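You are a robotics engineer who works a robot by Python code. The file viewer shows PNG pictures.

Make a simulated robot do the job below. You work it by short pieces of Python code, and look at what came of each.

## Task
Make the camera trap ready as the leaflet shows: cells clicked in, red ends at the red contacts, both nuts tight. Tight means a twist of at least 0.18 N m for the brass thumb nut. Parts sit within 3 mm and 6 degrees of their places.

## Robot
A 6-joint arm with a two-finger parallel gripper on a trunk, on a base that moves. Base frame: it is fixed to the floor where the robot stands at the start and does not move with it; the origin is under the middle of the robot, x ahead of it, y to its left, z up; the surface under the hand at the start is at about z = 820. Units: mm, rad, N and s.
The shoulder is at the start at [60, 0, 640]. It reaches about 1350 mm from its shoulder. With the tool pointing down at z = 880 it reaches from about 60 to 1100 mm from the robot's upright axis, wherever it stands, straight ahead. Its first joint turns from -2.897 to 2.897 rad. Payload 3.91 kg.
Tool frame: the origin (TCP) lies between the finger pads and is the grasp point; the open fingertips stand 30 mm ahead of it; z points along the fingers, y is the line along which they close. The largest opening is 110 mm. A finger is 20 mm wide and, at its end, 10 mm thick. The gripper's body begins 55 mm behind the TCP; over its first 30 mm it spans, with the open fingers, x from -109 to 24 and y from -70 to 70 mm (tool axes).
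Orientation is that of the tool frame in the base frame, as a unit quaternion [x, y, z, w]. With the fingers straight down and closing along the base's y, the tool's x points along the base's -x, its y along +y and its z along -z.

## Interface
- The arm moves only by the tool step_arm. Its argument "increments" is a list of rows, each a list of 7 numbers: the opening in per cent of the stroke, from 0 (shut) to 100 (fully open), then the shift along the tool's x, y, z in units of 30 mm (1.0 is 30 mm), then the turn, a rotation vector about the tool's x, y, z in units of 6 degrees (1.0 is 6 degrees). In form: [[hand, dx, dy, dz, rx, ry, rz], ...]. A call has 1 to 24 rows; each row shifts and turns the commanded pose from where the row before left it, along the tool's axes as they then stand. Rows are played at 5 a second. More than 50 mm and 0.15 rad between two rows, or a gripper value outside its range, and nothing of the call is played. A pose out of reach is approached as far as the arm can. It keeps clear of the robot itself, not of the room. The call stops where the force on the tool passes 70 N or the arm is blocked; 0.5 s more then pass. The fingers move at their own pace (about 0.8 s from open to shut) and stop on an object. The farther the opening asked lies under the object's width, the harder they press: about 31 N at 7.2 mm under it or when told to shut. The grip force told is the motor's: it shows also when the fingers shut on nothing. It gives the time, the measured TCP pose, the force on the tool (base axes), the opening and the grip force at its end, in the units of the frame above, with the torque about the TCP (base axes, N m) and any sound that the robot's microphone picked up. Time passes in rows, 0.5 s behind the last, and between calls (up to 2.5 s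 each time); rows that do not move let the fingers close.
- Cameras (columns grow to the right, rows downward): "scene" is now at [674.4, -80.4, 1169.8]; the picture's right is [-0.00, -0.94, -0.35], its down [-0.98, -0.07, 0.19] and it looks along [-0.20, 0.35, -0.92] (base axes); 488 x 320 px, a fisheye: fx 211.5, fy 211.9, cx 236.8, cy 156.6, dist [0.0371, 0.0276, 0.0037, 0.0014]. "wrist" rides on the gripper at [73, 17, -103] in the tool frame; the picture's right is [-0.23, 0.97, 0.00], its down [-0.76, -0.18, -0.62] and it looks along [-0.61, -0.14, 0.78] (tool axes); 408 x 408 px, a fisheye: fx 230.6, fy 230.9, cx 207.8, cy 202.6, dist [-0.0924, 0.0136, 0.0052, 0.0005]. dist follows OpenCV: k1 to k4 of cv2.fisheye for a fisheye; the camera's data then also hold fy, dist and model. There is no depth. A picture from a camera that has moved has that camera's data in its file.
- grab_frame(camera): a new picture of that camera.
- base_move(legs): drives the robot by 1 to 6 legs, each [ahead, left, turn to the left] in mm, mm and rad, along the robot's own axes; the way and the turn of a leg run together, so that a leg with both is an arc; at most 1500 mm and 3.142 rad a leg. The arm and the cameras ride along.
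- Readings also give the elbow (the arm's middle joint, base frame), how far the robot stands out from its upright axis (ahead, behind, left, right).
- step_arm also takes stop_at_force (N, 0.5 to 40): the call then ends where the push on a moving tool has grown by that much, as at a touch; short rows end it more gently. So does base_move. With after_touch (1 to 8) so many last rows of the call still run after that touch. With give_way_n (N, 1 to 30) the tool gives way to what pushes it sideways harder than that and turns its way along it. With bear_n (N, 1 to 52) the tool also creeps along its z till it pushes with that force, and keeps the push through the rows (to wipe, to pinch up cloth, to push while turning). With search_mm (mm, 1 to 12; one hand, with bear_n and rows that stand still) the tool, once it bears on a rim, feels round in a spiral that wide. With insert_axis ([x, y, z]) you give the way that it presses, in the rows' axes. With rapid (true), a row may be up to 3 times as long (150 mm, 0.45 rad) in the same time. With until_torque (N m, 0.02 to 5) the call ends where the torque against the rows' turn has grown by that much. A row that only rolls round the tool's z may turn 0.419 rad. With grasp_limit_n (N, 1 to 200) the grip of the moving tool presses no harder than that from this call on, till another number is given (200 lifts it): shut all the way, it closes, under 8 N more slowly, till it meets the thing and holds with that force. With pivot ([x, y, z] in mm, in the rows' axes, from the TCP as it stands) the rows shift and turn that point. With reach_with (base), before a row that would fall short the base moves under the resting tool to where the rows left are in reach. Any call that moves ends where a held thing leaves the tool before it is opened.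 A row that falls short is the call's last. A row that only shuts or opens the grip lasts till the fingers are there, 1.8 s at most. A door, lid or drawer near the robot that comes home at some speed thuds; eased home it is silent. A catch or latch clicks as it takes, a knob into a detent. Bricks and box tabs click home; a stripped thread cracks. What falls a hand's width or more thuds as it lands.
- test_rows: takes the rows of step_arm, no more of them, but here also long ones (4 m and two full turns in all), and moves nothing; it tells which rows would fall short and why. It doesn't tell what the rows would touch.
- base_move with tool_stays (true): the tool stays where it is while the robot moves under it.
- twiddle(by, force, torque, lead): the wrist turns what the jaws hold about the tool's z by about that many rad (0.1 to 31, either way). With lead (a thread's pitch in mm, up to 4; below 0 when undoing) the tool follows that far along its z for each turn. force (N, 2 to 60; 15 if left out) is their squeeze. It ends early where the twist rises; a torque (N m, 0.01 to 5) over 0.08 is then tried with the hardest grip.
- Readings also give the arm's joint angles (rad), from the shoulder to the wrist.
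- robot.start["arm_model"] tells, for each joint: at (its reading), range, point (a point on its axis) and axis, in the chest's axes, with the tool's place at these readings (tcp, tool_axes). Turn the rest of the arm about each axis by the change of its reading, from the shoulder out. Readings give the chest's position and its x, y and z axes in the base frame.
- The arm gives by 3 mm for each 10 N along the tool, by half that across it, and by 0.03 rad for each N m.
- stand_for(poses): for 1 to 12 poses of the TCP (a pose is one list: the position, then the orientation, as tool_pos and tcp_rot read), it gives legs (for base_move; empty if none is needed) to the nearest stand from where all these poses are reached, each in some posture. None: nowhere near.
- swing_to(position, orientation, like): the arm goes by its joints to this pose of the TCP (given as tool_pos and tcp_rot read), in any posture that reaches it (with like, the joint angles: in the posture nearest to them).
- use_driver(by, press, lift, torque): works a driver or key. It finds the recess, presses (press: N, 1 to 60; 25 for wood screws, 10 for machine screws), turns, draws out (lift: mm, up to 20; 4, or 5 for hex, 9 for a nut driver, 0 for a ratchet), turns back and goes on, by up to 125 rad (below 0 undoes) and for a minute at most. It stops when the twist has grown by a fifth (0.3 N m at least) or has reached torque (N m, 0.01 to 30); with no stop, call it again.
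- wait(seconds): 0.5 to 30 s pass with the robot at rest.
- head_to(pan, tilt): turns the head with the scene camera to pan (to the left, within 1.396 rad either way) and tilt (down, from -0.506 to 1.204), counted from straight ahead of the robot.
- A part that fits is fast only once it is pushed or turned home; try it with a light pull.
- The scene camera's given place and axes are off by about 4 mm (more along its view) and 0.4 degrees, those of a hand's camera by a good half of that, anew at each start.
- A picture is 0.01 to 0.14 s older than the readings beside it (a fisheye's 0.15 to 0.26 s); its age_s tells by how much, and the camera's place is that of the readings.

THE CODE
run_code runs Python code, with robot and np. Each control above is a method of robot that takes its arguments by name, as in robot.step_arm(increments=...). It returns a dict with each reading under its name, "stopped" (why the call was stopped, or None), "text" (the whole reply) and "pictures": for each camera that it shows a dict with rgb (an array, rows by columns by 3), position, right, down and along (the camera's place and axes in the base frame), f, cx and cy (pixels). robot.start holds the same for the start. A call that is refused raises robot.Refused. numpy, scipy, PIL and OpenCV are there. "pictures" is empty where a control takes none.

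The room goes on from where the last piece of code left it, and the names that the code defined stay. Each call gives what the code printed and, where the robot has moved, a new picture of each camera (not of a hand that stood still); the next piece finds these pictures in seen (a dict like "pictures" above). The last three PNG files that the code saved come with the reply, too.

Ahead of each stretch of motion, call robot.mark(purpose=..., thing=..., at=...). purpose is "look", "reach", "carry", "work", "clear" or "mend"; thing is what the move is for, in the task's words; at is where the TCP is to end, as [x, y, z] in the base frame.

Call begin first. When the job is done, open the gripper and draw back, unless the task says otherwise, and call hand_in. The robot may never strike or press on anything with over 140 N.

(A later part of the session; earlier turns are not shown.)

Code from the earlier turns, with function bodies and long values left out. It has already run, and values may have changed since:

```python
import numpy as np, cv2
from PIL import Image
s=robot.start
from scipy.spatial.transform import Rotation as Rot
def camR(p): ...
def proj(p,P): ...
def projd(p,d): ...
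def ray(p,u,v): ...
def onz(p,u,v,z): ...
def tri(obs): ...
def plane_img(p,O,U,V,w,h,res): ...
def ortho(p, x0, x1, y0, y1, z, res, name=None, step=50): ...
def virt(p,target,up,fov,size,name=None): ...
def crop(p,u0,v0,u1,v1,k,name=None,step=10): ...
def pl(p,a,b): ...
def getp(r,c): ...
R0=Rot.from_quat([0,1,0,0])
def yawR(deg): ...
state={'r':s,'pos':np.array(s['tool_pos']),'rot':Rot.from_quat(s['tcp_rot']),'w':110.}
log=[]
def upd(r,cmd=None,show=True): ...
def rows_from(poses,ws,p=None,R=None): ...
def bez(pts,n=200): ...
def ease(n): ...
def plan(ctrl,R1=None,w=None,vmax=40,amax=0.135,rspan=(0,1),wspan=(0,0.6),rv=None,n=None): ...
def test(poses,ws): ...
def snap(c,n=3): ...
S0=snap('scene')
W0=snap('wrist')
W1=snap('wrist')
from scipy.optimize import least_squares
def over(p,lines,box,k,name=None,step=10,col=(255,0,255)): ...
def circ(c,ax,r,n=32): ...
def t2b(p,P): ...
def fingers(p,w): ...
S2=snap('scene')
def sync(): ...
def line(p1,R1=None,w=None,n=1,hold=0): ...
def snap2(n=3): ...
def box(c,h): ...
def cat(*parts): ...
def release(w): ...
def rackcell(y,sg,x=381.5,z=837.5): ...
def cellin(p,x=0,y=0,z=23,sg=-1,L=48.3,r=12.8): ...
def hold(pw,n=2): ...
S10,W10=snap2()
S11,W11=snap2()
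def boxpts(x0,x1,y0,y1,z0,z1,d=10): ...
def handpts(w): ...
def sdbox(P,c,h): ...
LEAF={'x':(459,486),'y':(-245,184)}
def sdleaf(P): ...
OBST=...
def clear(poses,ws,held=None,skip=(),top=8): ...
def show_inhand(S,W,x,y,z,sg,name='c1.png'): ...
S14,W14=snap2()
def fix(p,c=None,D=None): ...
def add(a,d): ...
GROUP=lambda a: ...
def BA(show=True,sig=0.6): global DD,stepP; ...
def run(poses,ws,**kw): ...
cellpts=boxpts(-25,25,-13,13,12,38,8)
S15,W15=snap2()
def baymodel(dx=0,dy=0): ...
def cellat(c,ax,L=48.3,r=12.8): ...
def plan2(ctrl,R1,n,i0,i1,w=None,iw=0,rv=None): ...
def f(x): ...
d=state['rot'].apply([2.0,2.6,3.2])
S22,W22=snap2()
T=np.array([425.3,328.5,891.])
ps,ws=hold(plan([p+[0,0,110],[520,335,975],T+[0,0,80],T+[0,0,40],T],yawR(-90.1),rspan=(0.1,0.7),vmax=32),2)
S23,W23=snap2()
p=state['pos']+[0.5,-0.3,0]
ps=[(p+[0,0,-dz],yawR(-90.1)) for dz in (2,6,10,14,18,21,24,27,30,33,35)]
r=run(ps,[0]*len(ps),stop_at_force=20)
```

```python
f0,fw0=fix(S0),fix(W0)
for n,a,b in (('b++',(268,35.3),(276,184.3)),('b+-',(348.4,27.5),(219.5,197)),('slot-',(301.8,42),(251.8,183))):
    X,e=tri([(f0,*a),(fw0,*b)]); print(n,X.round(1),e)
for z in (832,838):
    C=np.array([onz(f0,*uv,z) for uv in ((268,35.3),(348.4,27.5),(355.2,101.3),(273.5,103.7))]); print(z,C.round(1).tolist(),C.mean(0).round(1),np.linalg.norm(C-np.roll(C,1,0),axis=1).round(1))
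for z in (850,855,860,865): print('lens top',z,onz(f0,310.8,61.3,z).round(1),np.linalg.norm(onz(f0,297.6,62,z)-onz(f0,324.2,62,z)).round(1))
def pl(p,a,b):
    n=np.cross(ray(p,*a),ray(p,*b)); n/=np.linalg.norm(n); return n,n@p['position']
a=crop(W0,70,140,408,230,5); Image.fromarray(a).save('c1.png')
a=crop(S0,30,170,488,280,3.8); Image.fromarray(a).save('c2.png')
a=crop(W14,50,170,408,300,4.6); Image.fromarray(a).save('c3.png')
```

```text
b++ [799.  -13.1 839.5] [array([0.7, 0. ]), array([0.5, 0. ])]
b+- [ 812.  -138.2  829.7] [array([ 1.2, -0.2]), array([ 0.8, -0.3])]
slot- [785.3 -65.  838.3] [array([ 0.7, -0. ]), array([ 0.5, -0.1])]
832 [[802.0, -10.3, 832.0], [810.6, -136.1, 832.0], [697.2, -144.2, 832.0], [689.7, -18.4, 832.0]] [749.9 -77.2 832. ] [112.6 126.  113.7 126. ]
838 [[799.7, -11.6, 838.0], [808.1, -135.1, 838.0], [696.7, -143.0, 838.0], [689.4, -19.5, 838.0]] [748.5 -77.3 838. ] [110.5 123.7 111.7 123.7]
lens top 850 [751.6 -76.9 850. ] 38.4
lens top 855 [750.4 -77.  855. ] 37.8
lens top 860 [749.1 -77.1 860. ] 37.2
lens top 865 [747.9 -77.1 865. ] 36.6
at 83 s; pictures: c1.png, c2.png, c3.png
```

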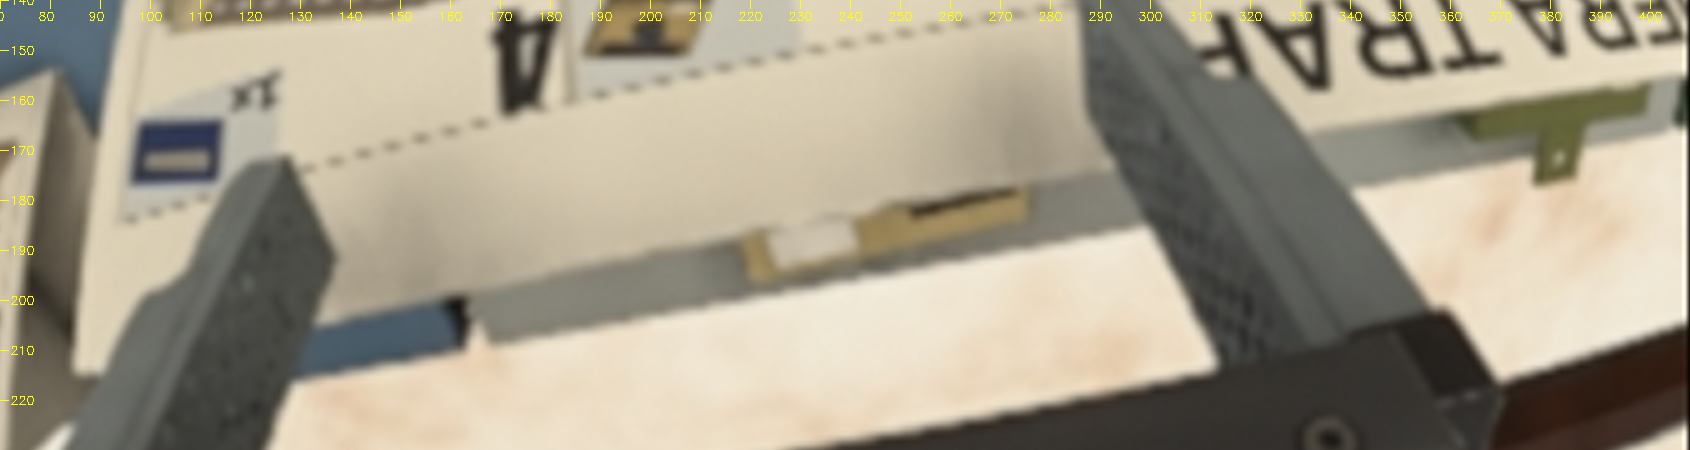

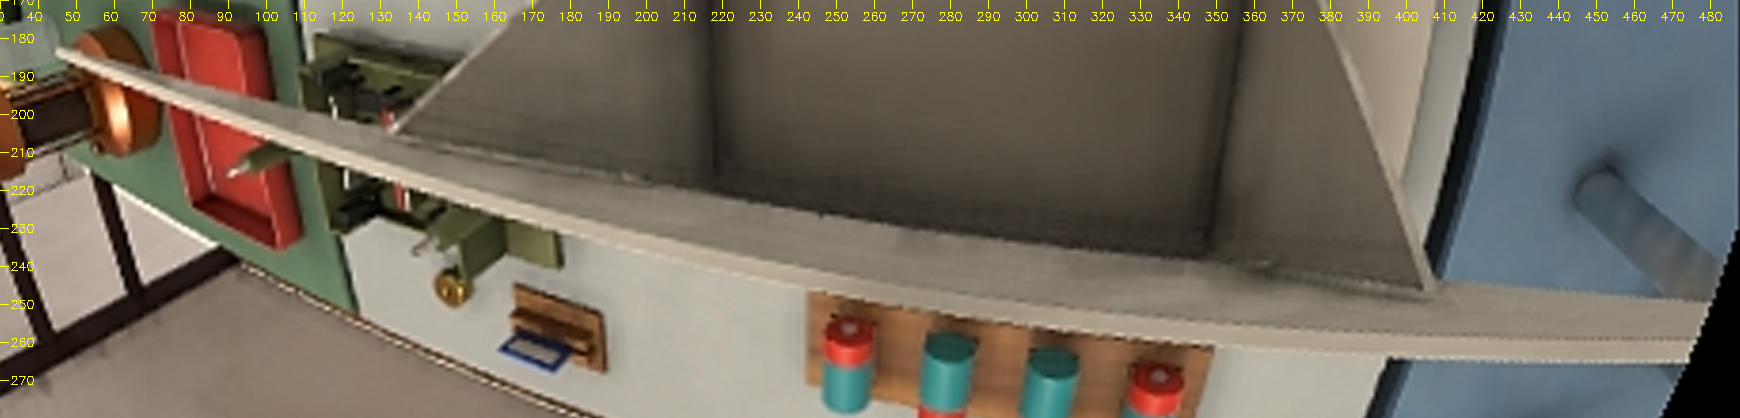

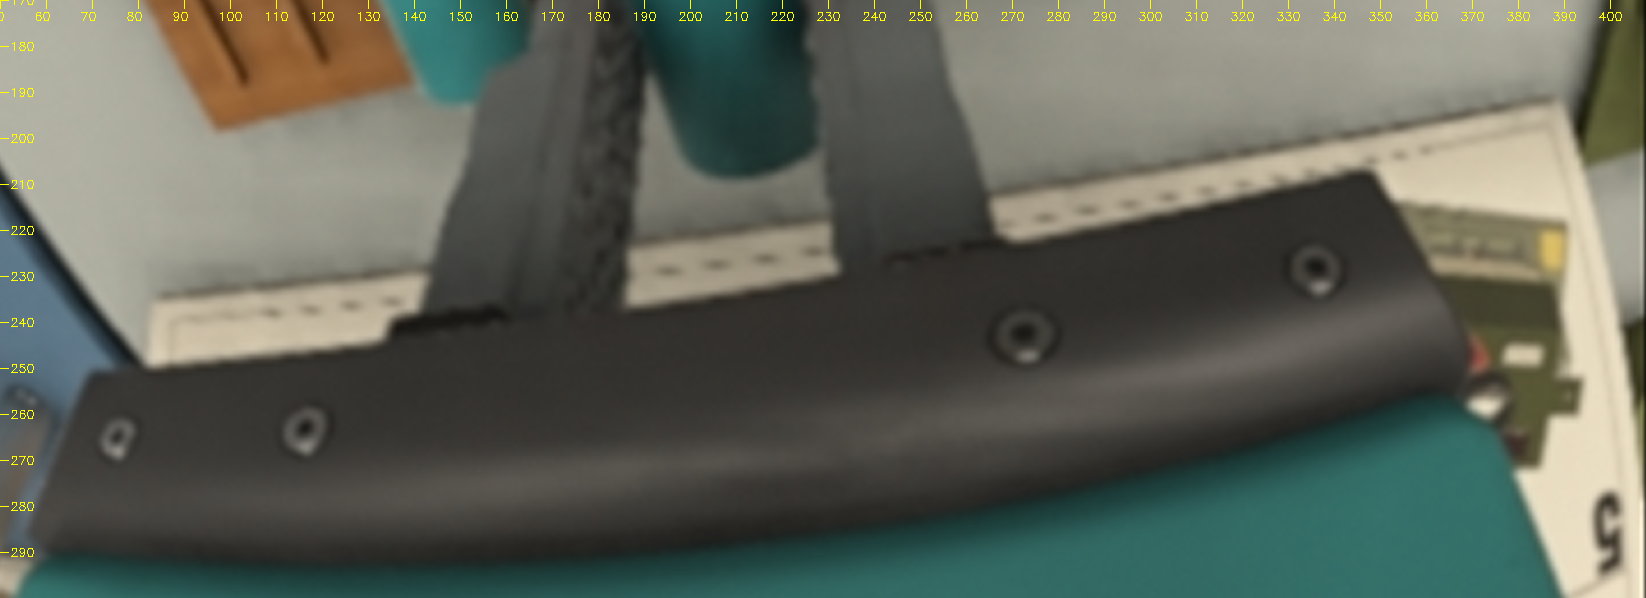

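```python
n1,d1=pl(fw0,(85,215),(400,155.5)); n2,d2=pl(f0,(100,205),(440,265))
for y in [-240,-75,180]: print('top',np.linalg.solve(np.array([n1,n2,[0,1,0]]),[d1,d2,y]).round(1))
f14=fix(W14); print('bottom now',onz(f14,83.5,235,820).round(1),onz(f14,389,192,820).round(1),'before',onz(fix(W1),323.5,149,820).round(1),onz(fw0,120.5,55.5,820).round(1))
AM=s['arm_model']; Q0=np.array(AM['at']); AP=np.array(AM['point']); AA=np.array(AM['axis']); RNG=np.array(AM['range'])
def fk(q,chest=np.array([61.1,-0.3,639.])):
    R=Rot.identity(); t=np.zeros(3); pts=[]; axs=[]
    for i in range(7):
        pts.append(R.apply(AP[i])+t+chest); axs.append(R.apply(AA[i]))
        if np.linalg.norm(AA[i])<0.5: continue
        Ri=Rot.from_rotvec(AA[i]/np.linalg.norm(AA[i])*(q[i]-Q0[i])); t=R.apply(AP[i]-Ri.apply(AP[i]))+t; R=R*Ri
    return R.apply(AM['tcp'])+t+chest,R*Rot.from_matrix(np.array(AM['tool_axes']).T),np.array(pts),np.array(axs)
def ik(p,R,q0,chest=np.array([61.1,-0.3,639.])):
    def f(x):
        q=np.insert(x,2,0); a,b,_,_=fk(q,chest); return np.r_[a-p,200*(b*R.inv()).as_rotvec()]
    return np.insert(least_squares(f,np.delete(q0,2)).x,2,0)
print(fk(state['r']['joint angles'])[0],state['r']['tool_pos'])
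E0,E1=np.array([611.,-245,1080]),np.array([637.,184,1080])
def segd(a,b,c,d):
    A=np.linspace(a,b,120); Bq=np.linspace(c,d,220); D=np.linalg.norm(A[:,None]-Bq[None],axis=2); i=np.unravel_index(D.argmin(),D.shape); return D.min(),np.linalg.norm(A[i[0]]-b)
for bx,by in ((0,0),(60,0),(90,0),(60,250),(90,250)):
    o=[]
    for beta in (0,10,15,20,25,30):
        R=Rot.from_euler('y',beta,degrees=True)*yawR(0); G=np.array([749,-77,851.]); p=G-R.apply([0,0,23])
        ch=np.array([61.1+bx,by,639.]); q=ik(p,R,Q0,ch); _,_,P,A=fk(q,ch)
        u=(P[3]-P[1]); xe=P[1]+u*(800-P[1][2])/u[2]
        o.append('%d: %.0f@%.0f ua%.0f'%(beta,*segd(P[5]-A[4]*540,P[5],E0,E1),xe[0]))
    print(bx,by,o)
```

```text
top [ 613.1 -240.  1083.2]
top [ 612.   -75.  1082.7]
top [ 610.2  180.  1081.9]
bottom now [ 464.6 -237.1  820. ] [487.3 184.5 820. ] before [460.8 174.3 820. ] [ 461.1 -247.4  820. ]
[420.67562121 327.59535875 870.28561981] [422.9, 328.3, 867.6]
0 0 ['0: 40@123 ua104', '10: 47@159 ua116', '15: 48@182 ua122', '20: 48@200 ua128', '25: 46@222 ua135', '30: 42@241 ua141']
60 0 ['0: 43@118 ua148', '10: 52@159 ua159', '15: 55@177 ua165', '20: 55@200 ua170', '25: 55@218 ua176', '30: 53@236 ua182']
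90 0 ['0: 44@118 ua170', '10: 54@159 ua181', '15: 57@177 ua186', '20: 58@200 ua192', '25: 59@218 ua198', '30: 58@236 ua203']
60 250 ['0: 43@132 ua163', '10: 50@172 ua174', '15: 51@191 ua179', '20: 51@213 ua185', '25: 49@231 ua190', '30: 46@254 ua196']
90 250 ['0: 45@132 ua186', '10: 53@172 ua196', '15: 55@191 ua201', '20: 55@213 ua206', '25: 54@231 ua212', '30: 52@254 ua217']
at 83 s; pictures: none, as the robot has not moved
```

```python
def armlines(q,chest):
    _,_,P,A=fk(np.array(q),np.array(chest)); return P,A
byt={tuple(r_['tool_pos']):r_ for r_ in log}
def rfor(p):
    return min(log,key=lambda r_:np.linalg.norm(np.array(r_['tool_pos'])-p['tp'])+50*(Rot.from_quat(r_['tcp_rot'])*Rot.from_quat(p['tq']).inv()).magnitude())
ims=[]
for p,bx in ((S2,(190,170,310,320)),(S11,(0,170,120,320)),(S15,(0,170,120,320))):
    r_=rfor(p); P,A=armlines(r_['joint angles'],r_['chest position']); u=P[3]-P[1]; u/=np.linalg.norm(u)
    L_=[[P[1],P[3]]]+[circ(P[1]+u*t,u,50) for t in (100,200,300,400)]+[circ(P[1],A[1],60)]
    ims.append(over(p,L_,bx,5))
Image.fromarray(np.hstack(ims)).save('c1.png')
a=crop(W0,70,340,340,408,6); Image.fromarray(a).save('c2.png')
for rad in (28,32,36,40):
    uv=proj(fix(W0),t2b(W0,circ([0,0,-112],[0,0,1],rad,200))); print(rad,uv[:,0].min().round(),uv[:,0].max().round(),uv[:,1].min().round())
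crop(W1,60,0,300,70,6,'c3.png')
```

```text
28 108.0 299.0 405.0
32 94.0 313.0 401.0
36 79.0 328.0 397.0
40 64.0 343.0 393.0
at 83 s; pictures: c1.png, c2.png, c3.png
```

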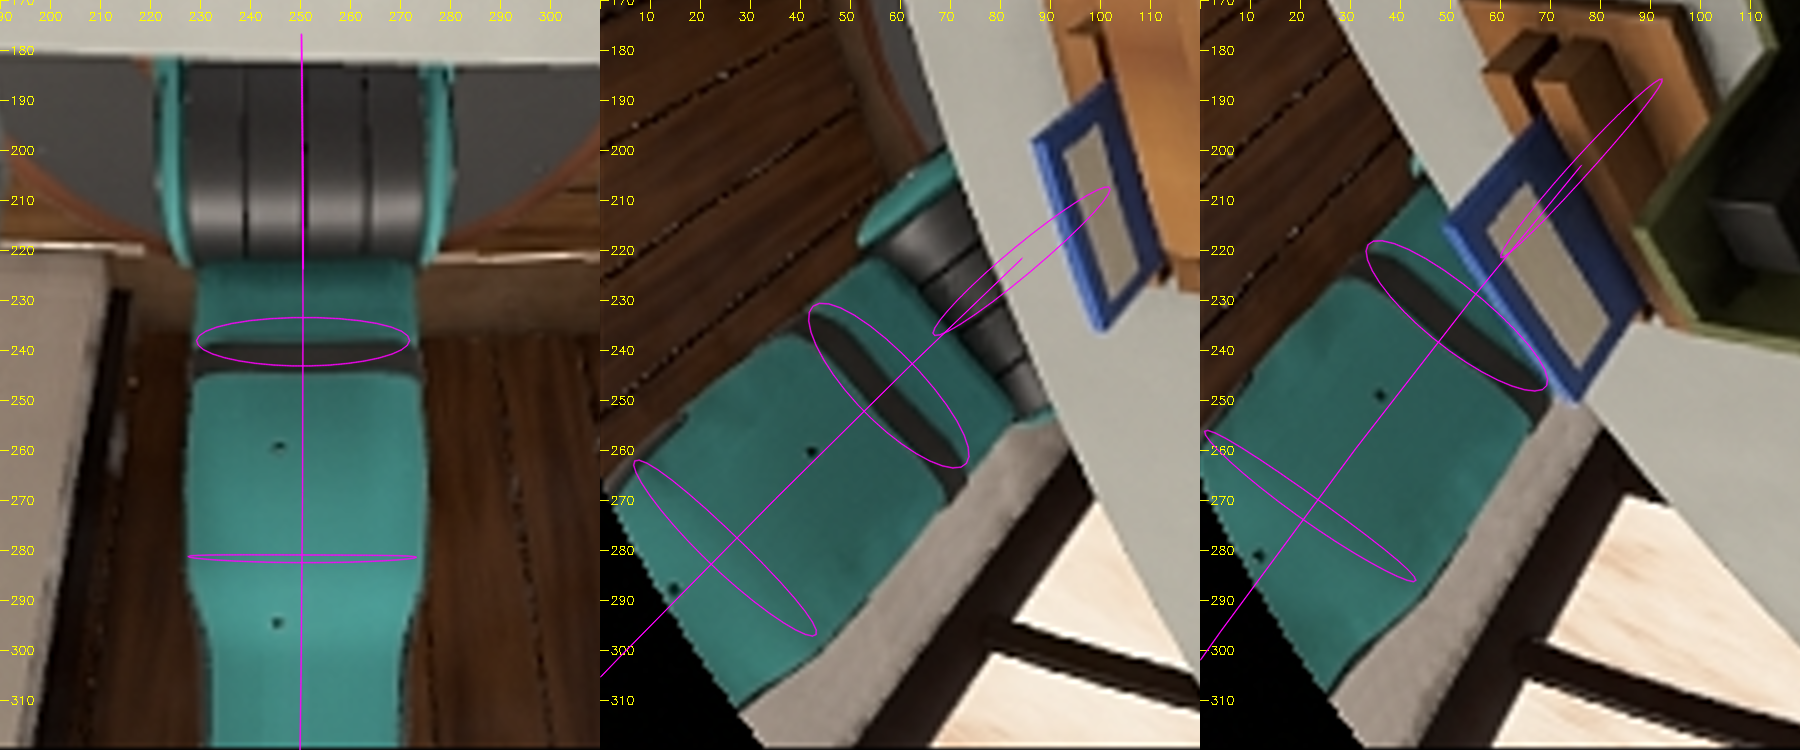

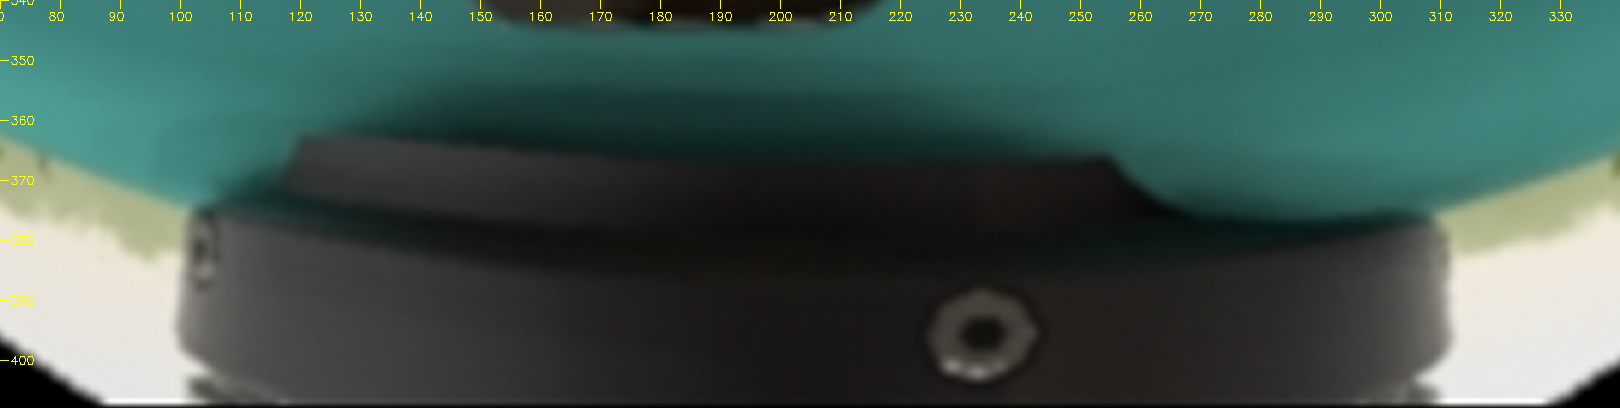

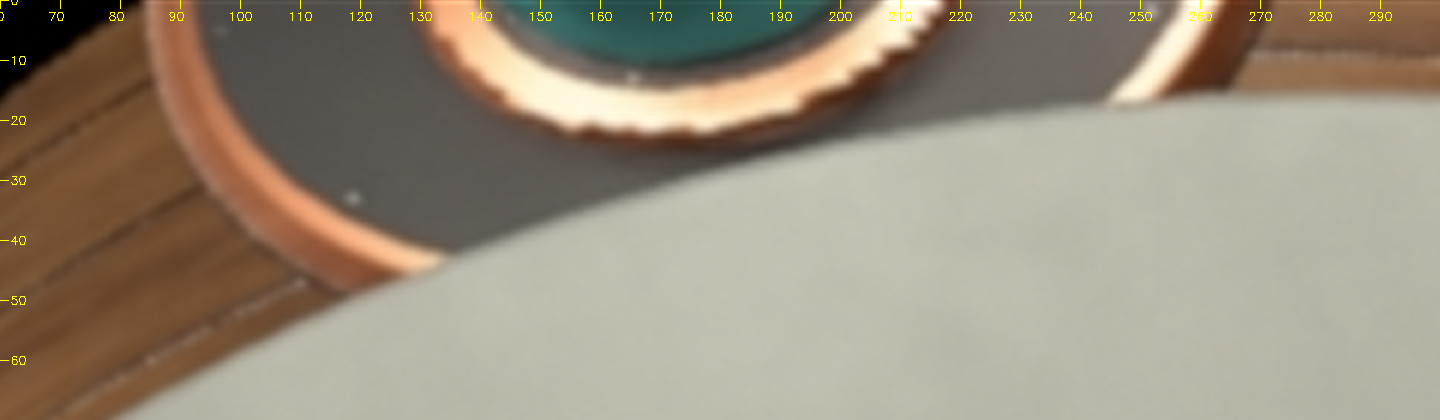

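```python
LEAF['x']=(464.5,487.5)
EDG=[(np.array([616.,-237,1083]),np.array([638.,185,1083])),(np.array([638.,185,1083]),np.array([487.,185,820]))]
def armclear(poses,q=None,ch=None):
    q=np.array(state['r']['joint angles']) if q is None else q; ch=np.array(state['r']['chest position']) if ch is None else ch; o=[]
    for p,R in poses:
        q=ik(p,R,q,ch); _,_,P,A=fk(q,ch); u=P[3]-P[1]; xe=(P[1]+u*(820-P[1][2])/u[2])[0]
        o.append((min(min(segd(P[5]-A[4]*540,P[5],a,b)[0],segd(P[5],p-R.apply([0,0,100]),a,b)[0]) for a,b in EDG),xe,np.min(np.minimum(q-RNG[:,0],RNG[:,1]-q)[[0,1,3,4,5,6]])))
    o=np.array(o); print('arm axis to leaflet',o[:,0].round().astype(int).tolist(),'upper arm x max %.0f'%o[:,1].max(),'joint margin %.2f'%o[:,2].min(),'q',q.round(2))
    return q
OBST['cover']=lambda P:np.minimum(np.minimum(sdbox(P,[704,269,845],[69,66,26]),sdbox(P,[704,269,868],[101,16,2])),sdbox(P,[704,269,880],[27,27,12]))
Rb=Rot.from_euler('z',3.9,degrees=True)*Rot.from_euler('y',17,degrees=True)*R0
Tb=np.array([749,-77,856.])-Rb.apply([0,0,24]); print(Tb)
Th=Tb+[0,0,45]
p=state['pos']; w_=state['w']; state['w']=33
ps,ws=hold(plan([p+[0,0,190],[520,400,1020],[860,400,1030],[780,20,1010],Th+[0,0,50],Th],Rb,w=58,wspan=(0.2,1),rspan=(0.1,0.6),n=22),2)
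state['w']=w_
print(np.array([p for p,_ in ps]).round(0).tolist(), np.linalg.norm(np.diff([p for p,_ in ps],axis=0),axis=1).max(), np.abs(np.array(rows_from(ps,ws))[:,4:]).max())
clear(ps,ws); armclear(ps+[(Tb,Rb)]); test(ps,ws)
```

```text
[756.00067168 -76.52274208 878.95131414]
[[426.0, 328.0, 878.0], [427.0, 329.0, 895.0], [430.0, 331.0, 918.0], [439.0, 335.0, 947.0], [461.0, 342.0, 977.0], [498.0, 347.0, 999.0], [540.0, 346.0, 1011.0], [583.0, 336.0, 1017.0], [624.0, 319.0, 1019.0], [661.0, 295.0, 1019.0], [692.0, 264.0, 1017.0], [718.0, 228.0, 1014.0], [738.0, 189.0, 1010.0], [752.0, 147.0, 1005.0], [762.0, 104.0, 998.0], [767.0, 61.0, 991.0], [767.0, 18.0, 982.0], [765.0, -18.0, 971.0], [762.0, -46.0, 960.0], [758.0, -65.0, 947.0], [756.0, -75.0, 934.0], [756.0, -77.0, 924.0], [756.0, -77.0, 924.0], [756.0, -77.0, 924.0]] 44.29633979256316 1.7939648892313815
clearance: body/stud1 6@0, body/leaf 7@8, head/stud1 8@0, fing/table 21@0, fing/wall+ 21@2, wcam/stud2 28@0, body/stud2 31@0, fing/stud2 34@3
arm axis to leaflet [194, 200, 208, 215, 214, 201, 179, 155, 134, 119, 114, 119, 131, 130, 126, 122, 116, 110, 102, 93, 84, 78, 78, 78, 48] upper arm x max 131 joint margin 0.21 q [ 0.1   0.31  0.    1.56 -0.05  1.57 -0.16]
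every row is in reach
at 83 s; pictures: scene, wrist
```

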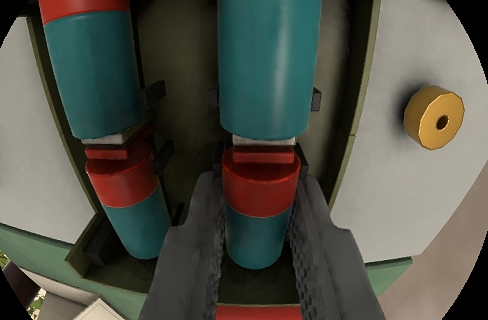

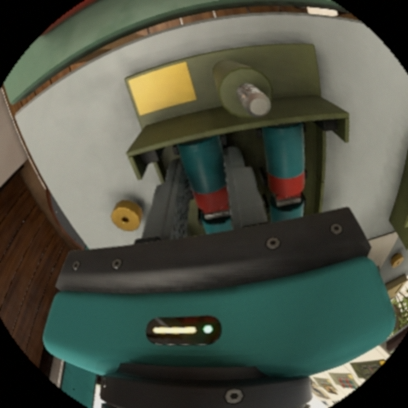

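```python
p=state['pos']; w_=state['w']; state['w']=33
ps,ws=hold(plan2([p+[0,0,220],[500,430,1070],[880,420,1070],[790,20,1030],Th+[0,0,50],Th],Rb,23,3,16,w=58,iw=5),1)
state['w']=w_
mx=np.linalg.norm(np.diff([p for p,_ in ps],axis=0),axis=1).max(); ma=np.linalg.norm(np.array(rows_from(ps,ws))[:,4:],axis=1).max()
print(np.array([p for p,_ in ps]).round(0).tolist(),mx,ma)
clear(ps,ws,top=12); armclear(ps)
```

```text
[[426.0, 328.0, 878.0], [426.0, 329.0, 895.0], [428.0, 331.0, 918.0], [433.0, 335.0, 948.0], [447.0, 343.0, 982.0], [474.0, 352.0, 1014.0], [513.0, 358.0, 1036.0], [557.0, 356.0, 1048.0], [600.0, 344.0, 1053.0], [641.0, 324.0, 1054.0], [677.0, 297.0, 1052.0], [707.0, 263.0, 1048.0], [732.0, 225.0, 1042.0], [750.0, 184.0, 1034.0], [762.0, 141.0, 1025.0], [770.0, 98.0, 1015.0], [772.0, 54.0, 1003.0], [771.0, 12.0, 990.0], [768.0, -22.0, 977.0], [763.0, -48.0, 962.0], [759.0, -66.0, 948.0], [757.0, -75.0, 934.0], [756.0, -77.0, 924.0], [756.0, -77.0, 924.0]] 45.449051620431725 1.2201053103137287
clearance: body/stud1 6@0, head/stud1 8@0, fing/table 21@0, fing/wall+ 21@2, wcam/stud2 28@0, body/leaf 30@9, fing/stud2 31@3, body/stud2 31@0, head/wall- 34@0, wcam/leaf 39@22, fing/leaf 48@12, body/wall- 54@0
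arm axis to leaflet [195, 200, 209, 217, 224, 223, 211, 191, 170, 152, 139, 133, 135, 145, 144, 137, 130, 122, 113, 104, 94, 84, 78, 78] upper arm x max 133 joint margin 0.18 q [ 0.1   0.3   0.    1.49 -0.05  1.64 -0.16]
at 83 s; pictures: none, as the robot has not moved
```

```python
robot.mark(purpose='clear',thing='fourth cell',at=[424,328,930])
release(33)
robot.mark(purpose='reach',thing='board',at=Tb.round(0).tolist())
r=run(ps,ws)
print(r['chest position'],r['chest axes'],r['elbow'])
S25,W25=snap2()
crop(S25,100,0,400,260,4.6,'c1.png'); crop(W25,90,50,330,250,6,'c2.png')
```

```text
t 83.8 pos [423.6, 328.1, 867.8] ypr [-9.008e+01 -8.000e-02  8.000e-02] F [-0.1, 0.3, 0.0] T [0.01, -0.02, 0.01] w 32.8 g 0.0 stop: None
   > mean force: [0.01, 1.12, 0.79]
   > joints allow a turn about the tool's z of: [0.698, -5.236]
t 89.0 pos [752.8, -78.6, 925.2] ypr [ 3.97 16.33  0.22] F [-0.6, 0.3, 2.5] T [-0.04, -0.36, 0.05] w 57.8 g 0.1 stop: None
   > joints allow a turn about the tool's z of: [3.142, -2.793]
[61.7, -0.2, 639.4] [[1.0, 0.0, -0.004], [0.0, 1.0, 0.0003], [0.004, -0.0003, 1.0]] [263.1, -18.4, 1198.0]
tool est [753.  -78.5 924.5] dev [[0.4, -0.1, -0.6], [0.5, -0.1, 0.8], [-1.0, 0.1, -0.3]] cmd [756.  -76.5 924. ]
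at 89 s; pictures: scene, wrist, c1.png, c2.png
```

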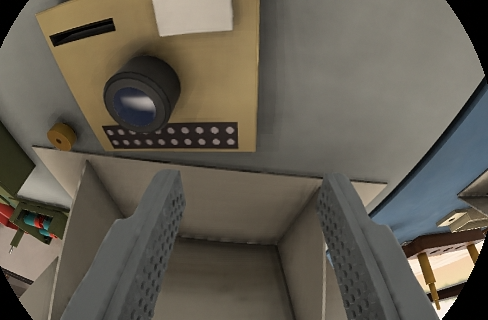

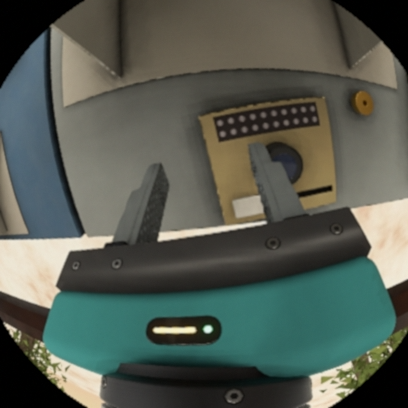

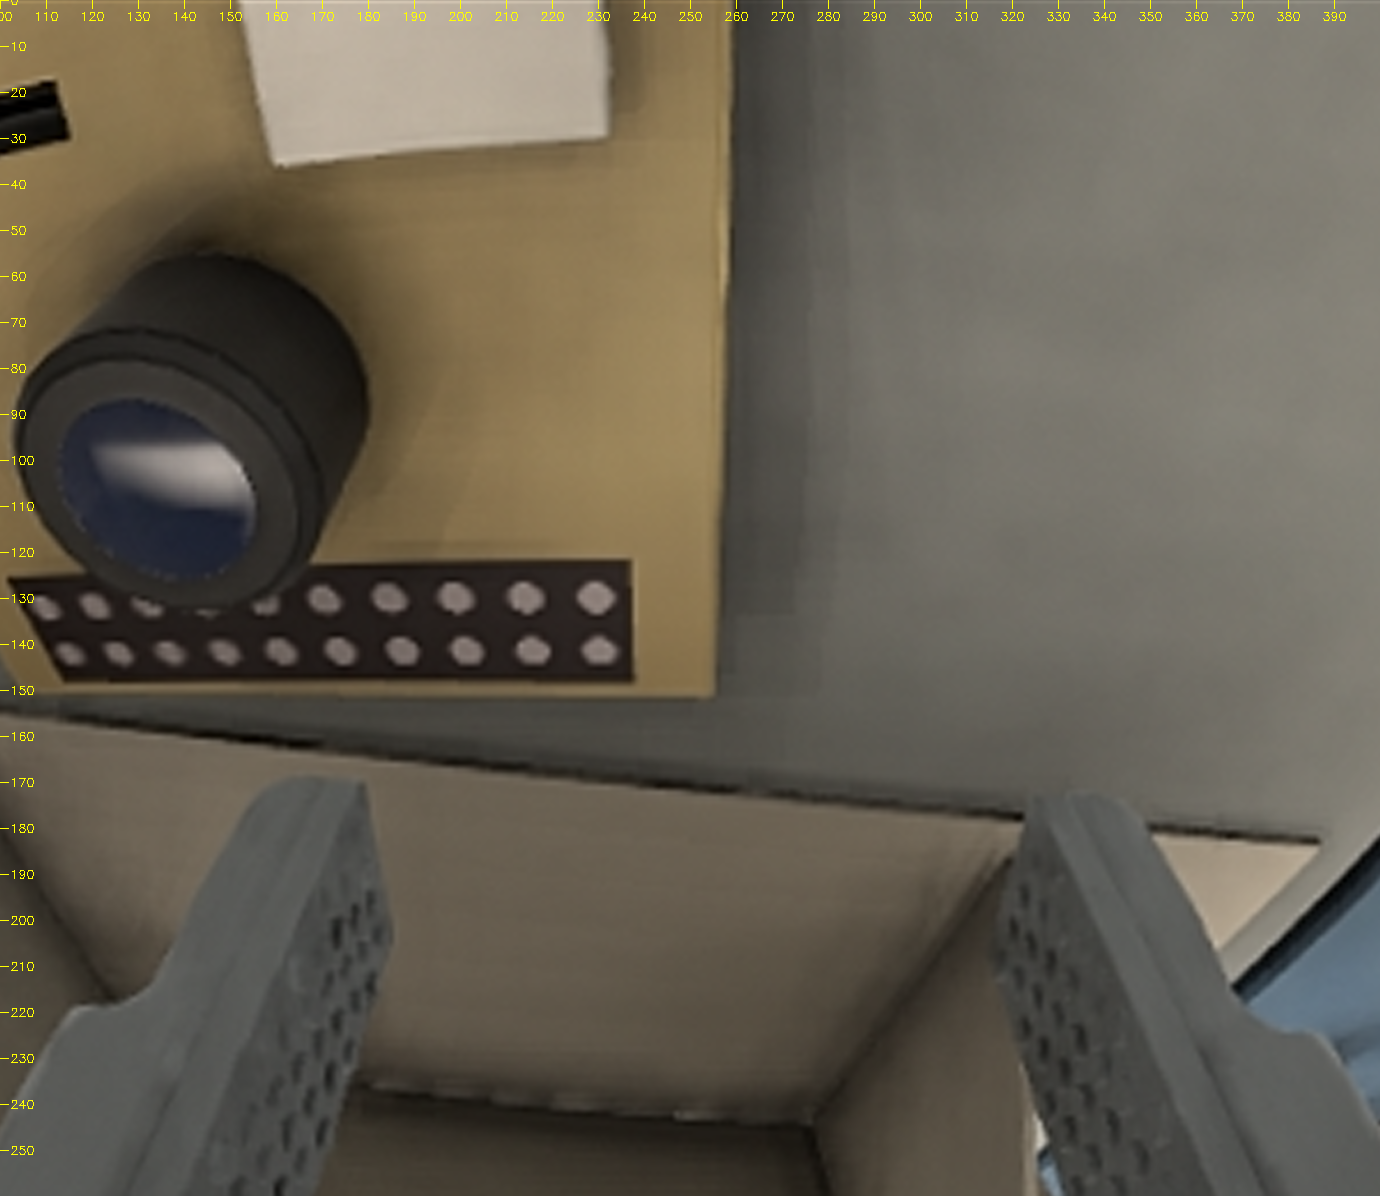

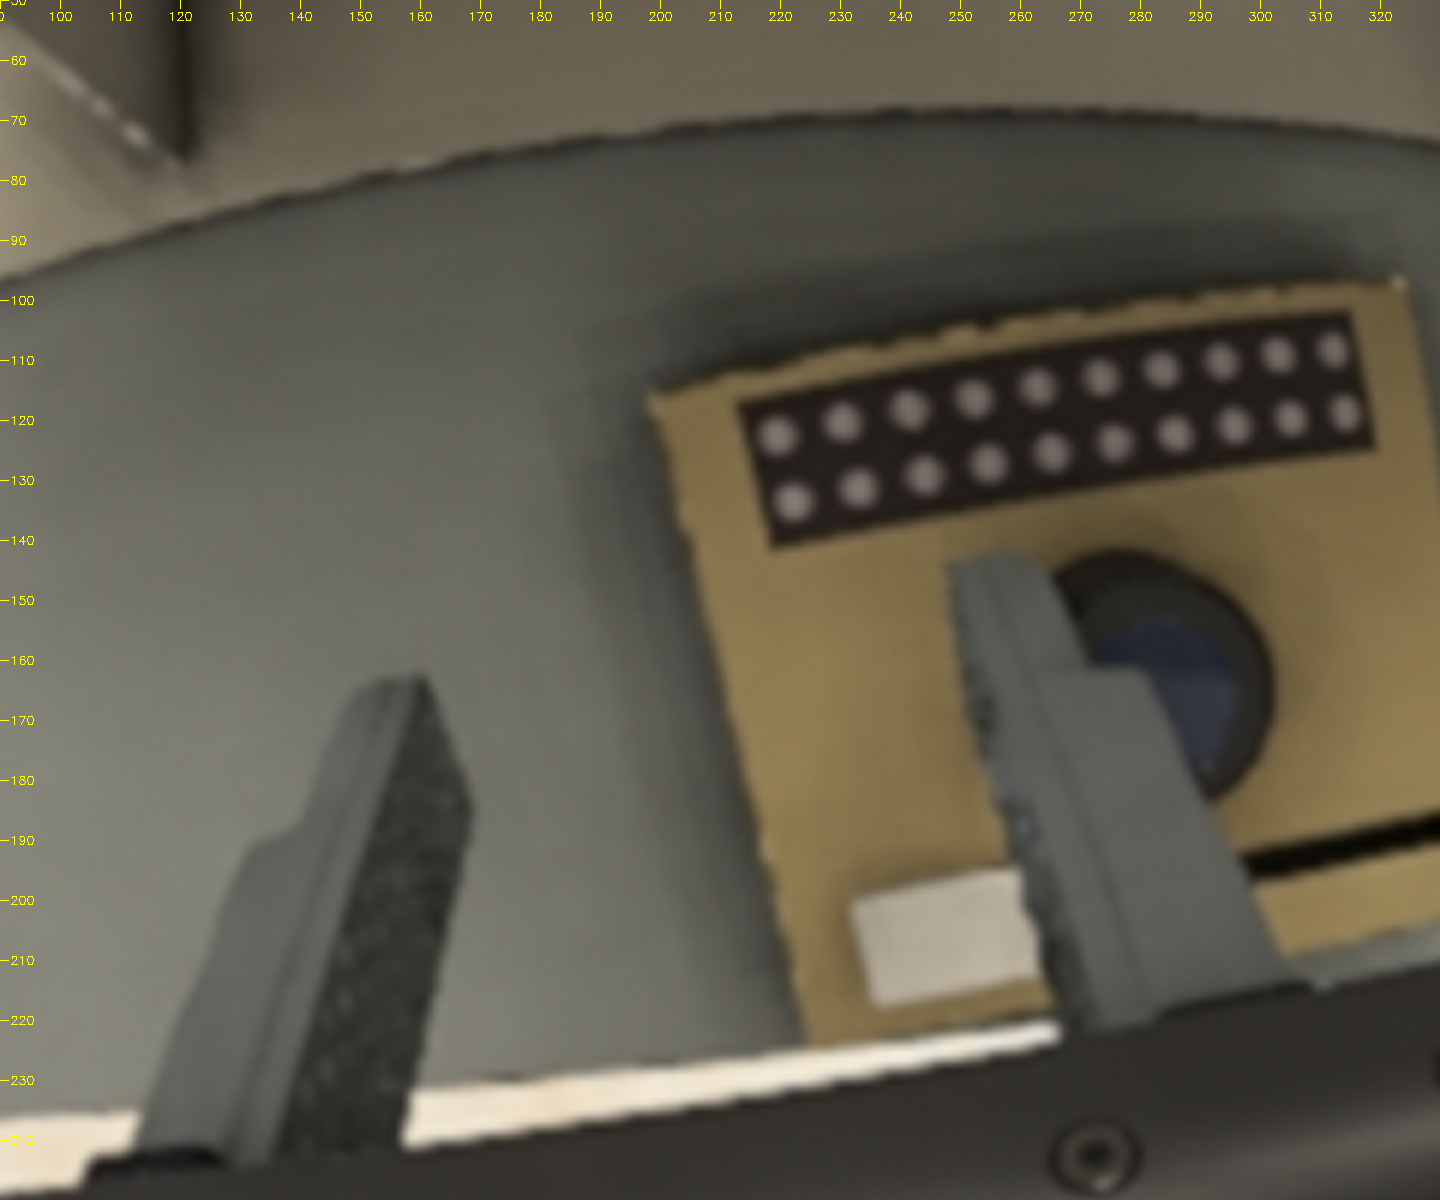

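```python
fs,fw=fix(S25),fix(W25)
for n,a,b in (('nut2',(58.5,141),(365.5,104)),('led --',(230,141.5),(219.5,122.5)),('led +-',(229.5,130),(222.3,133.5)),('led -+',(115.3,142),(312,108)),('corner --',(255,151),(199,116.5)),('foot-',(387,183),(63,107)),('foot+',(32,146),(397,91)),('white',(232.5,29.5),(232,200))):
    X,e=tri([(fs,*a),(fw,*b)]); print(n,X.round(1),e)
print('nut2 in S0',onz(fix(S0),208.7,97.7,830).round(1))
print('board corner in S11',onz(fix(S11),426,309,836).round(0),onz(fix(S10),420,290,836).round(0))
print(state['r']['text'])
crop(W25,0,150,408,408,4,'c1.png',20); crop(S0,0,0,160,100,8,'c2.png',20); crop(W0,280,150,408,330,7,'c3.png',20)
```

```text
nut2 [704.4  94.1 835.3] [array([-1.1, -0. ]), array([-0.7, -0.5])]
led -- [720.2 -67.2 840.2] [array([-0.,  0.]), array([ 0., -0.])]
led +- [730.5 -66.3 840.4] [array([-0.3, -0. ]), array([-0.2,  0. ])]
led -+ [712.3  22.  840. ] [array([-0.2,  0. ]), array([-0.1, -0. ])]
corner -- [712.1 -84.7 839.5] [array([-0.5, -0. ]), array([-0.4,  0.1])]
foot- [ 655.6 -247.4  818.8] [array([0.7, 0.1]), array([ 0.5, -0.4])]
foot+ [680.1 167.5 823. ] [array([-1.2, -0. ]), array([-0.8, -0.7])]
white [793.6 -65.7 842.7] [array([-0.5, -0.1]), array([-0.2,  0. ])]
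nut2 in S0 [702.4  96.8 830. ]
board corner in S11 [805. -22. 836.] [801. -19. 836.]
t: 89.0
tool_pos: [752.8, -78.6, 925.2]
tcp_rot: [-0.034, 0.989, -0.003, -0.142]
wrist_force: [-0.6, 0.3, 2.5]
wrist_torque: [-0.04, -0.36, 0.05]
gripper_width: 57.8
grip_force: 0.1
joint angles: [0.101, 0.274, 0.0, 1.513, -0.045, 1.634, -0.166]
elbow: [263.1, -18.4, 1198.0]
joints allow a turn about the tool's z of: [3.142, -2.793]
robot x, y, heading: [2.0, 0.6, -0.001]
stands out: [886.0, 305.0, 305.0, 305.0]
chest position: [61.7, -0.2, 639.4]
chest axes: [[1.0, 0.0, -0.004], [0.0, 1.0, 0.0003], [0.004, -0.0003, 1.0]]
head pan, tilt: [0.051, 0.543]
at 89 s; pictures: c1.png, c2.png, c3.png
```

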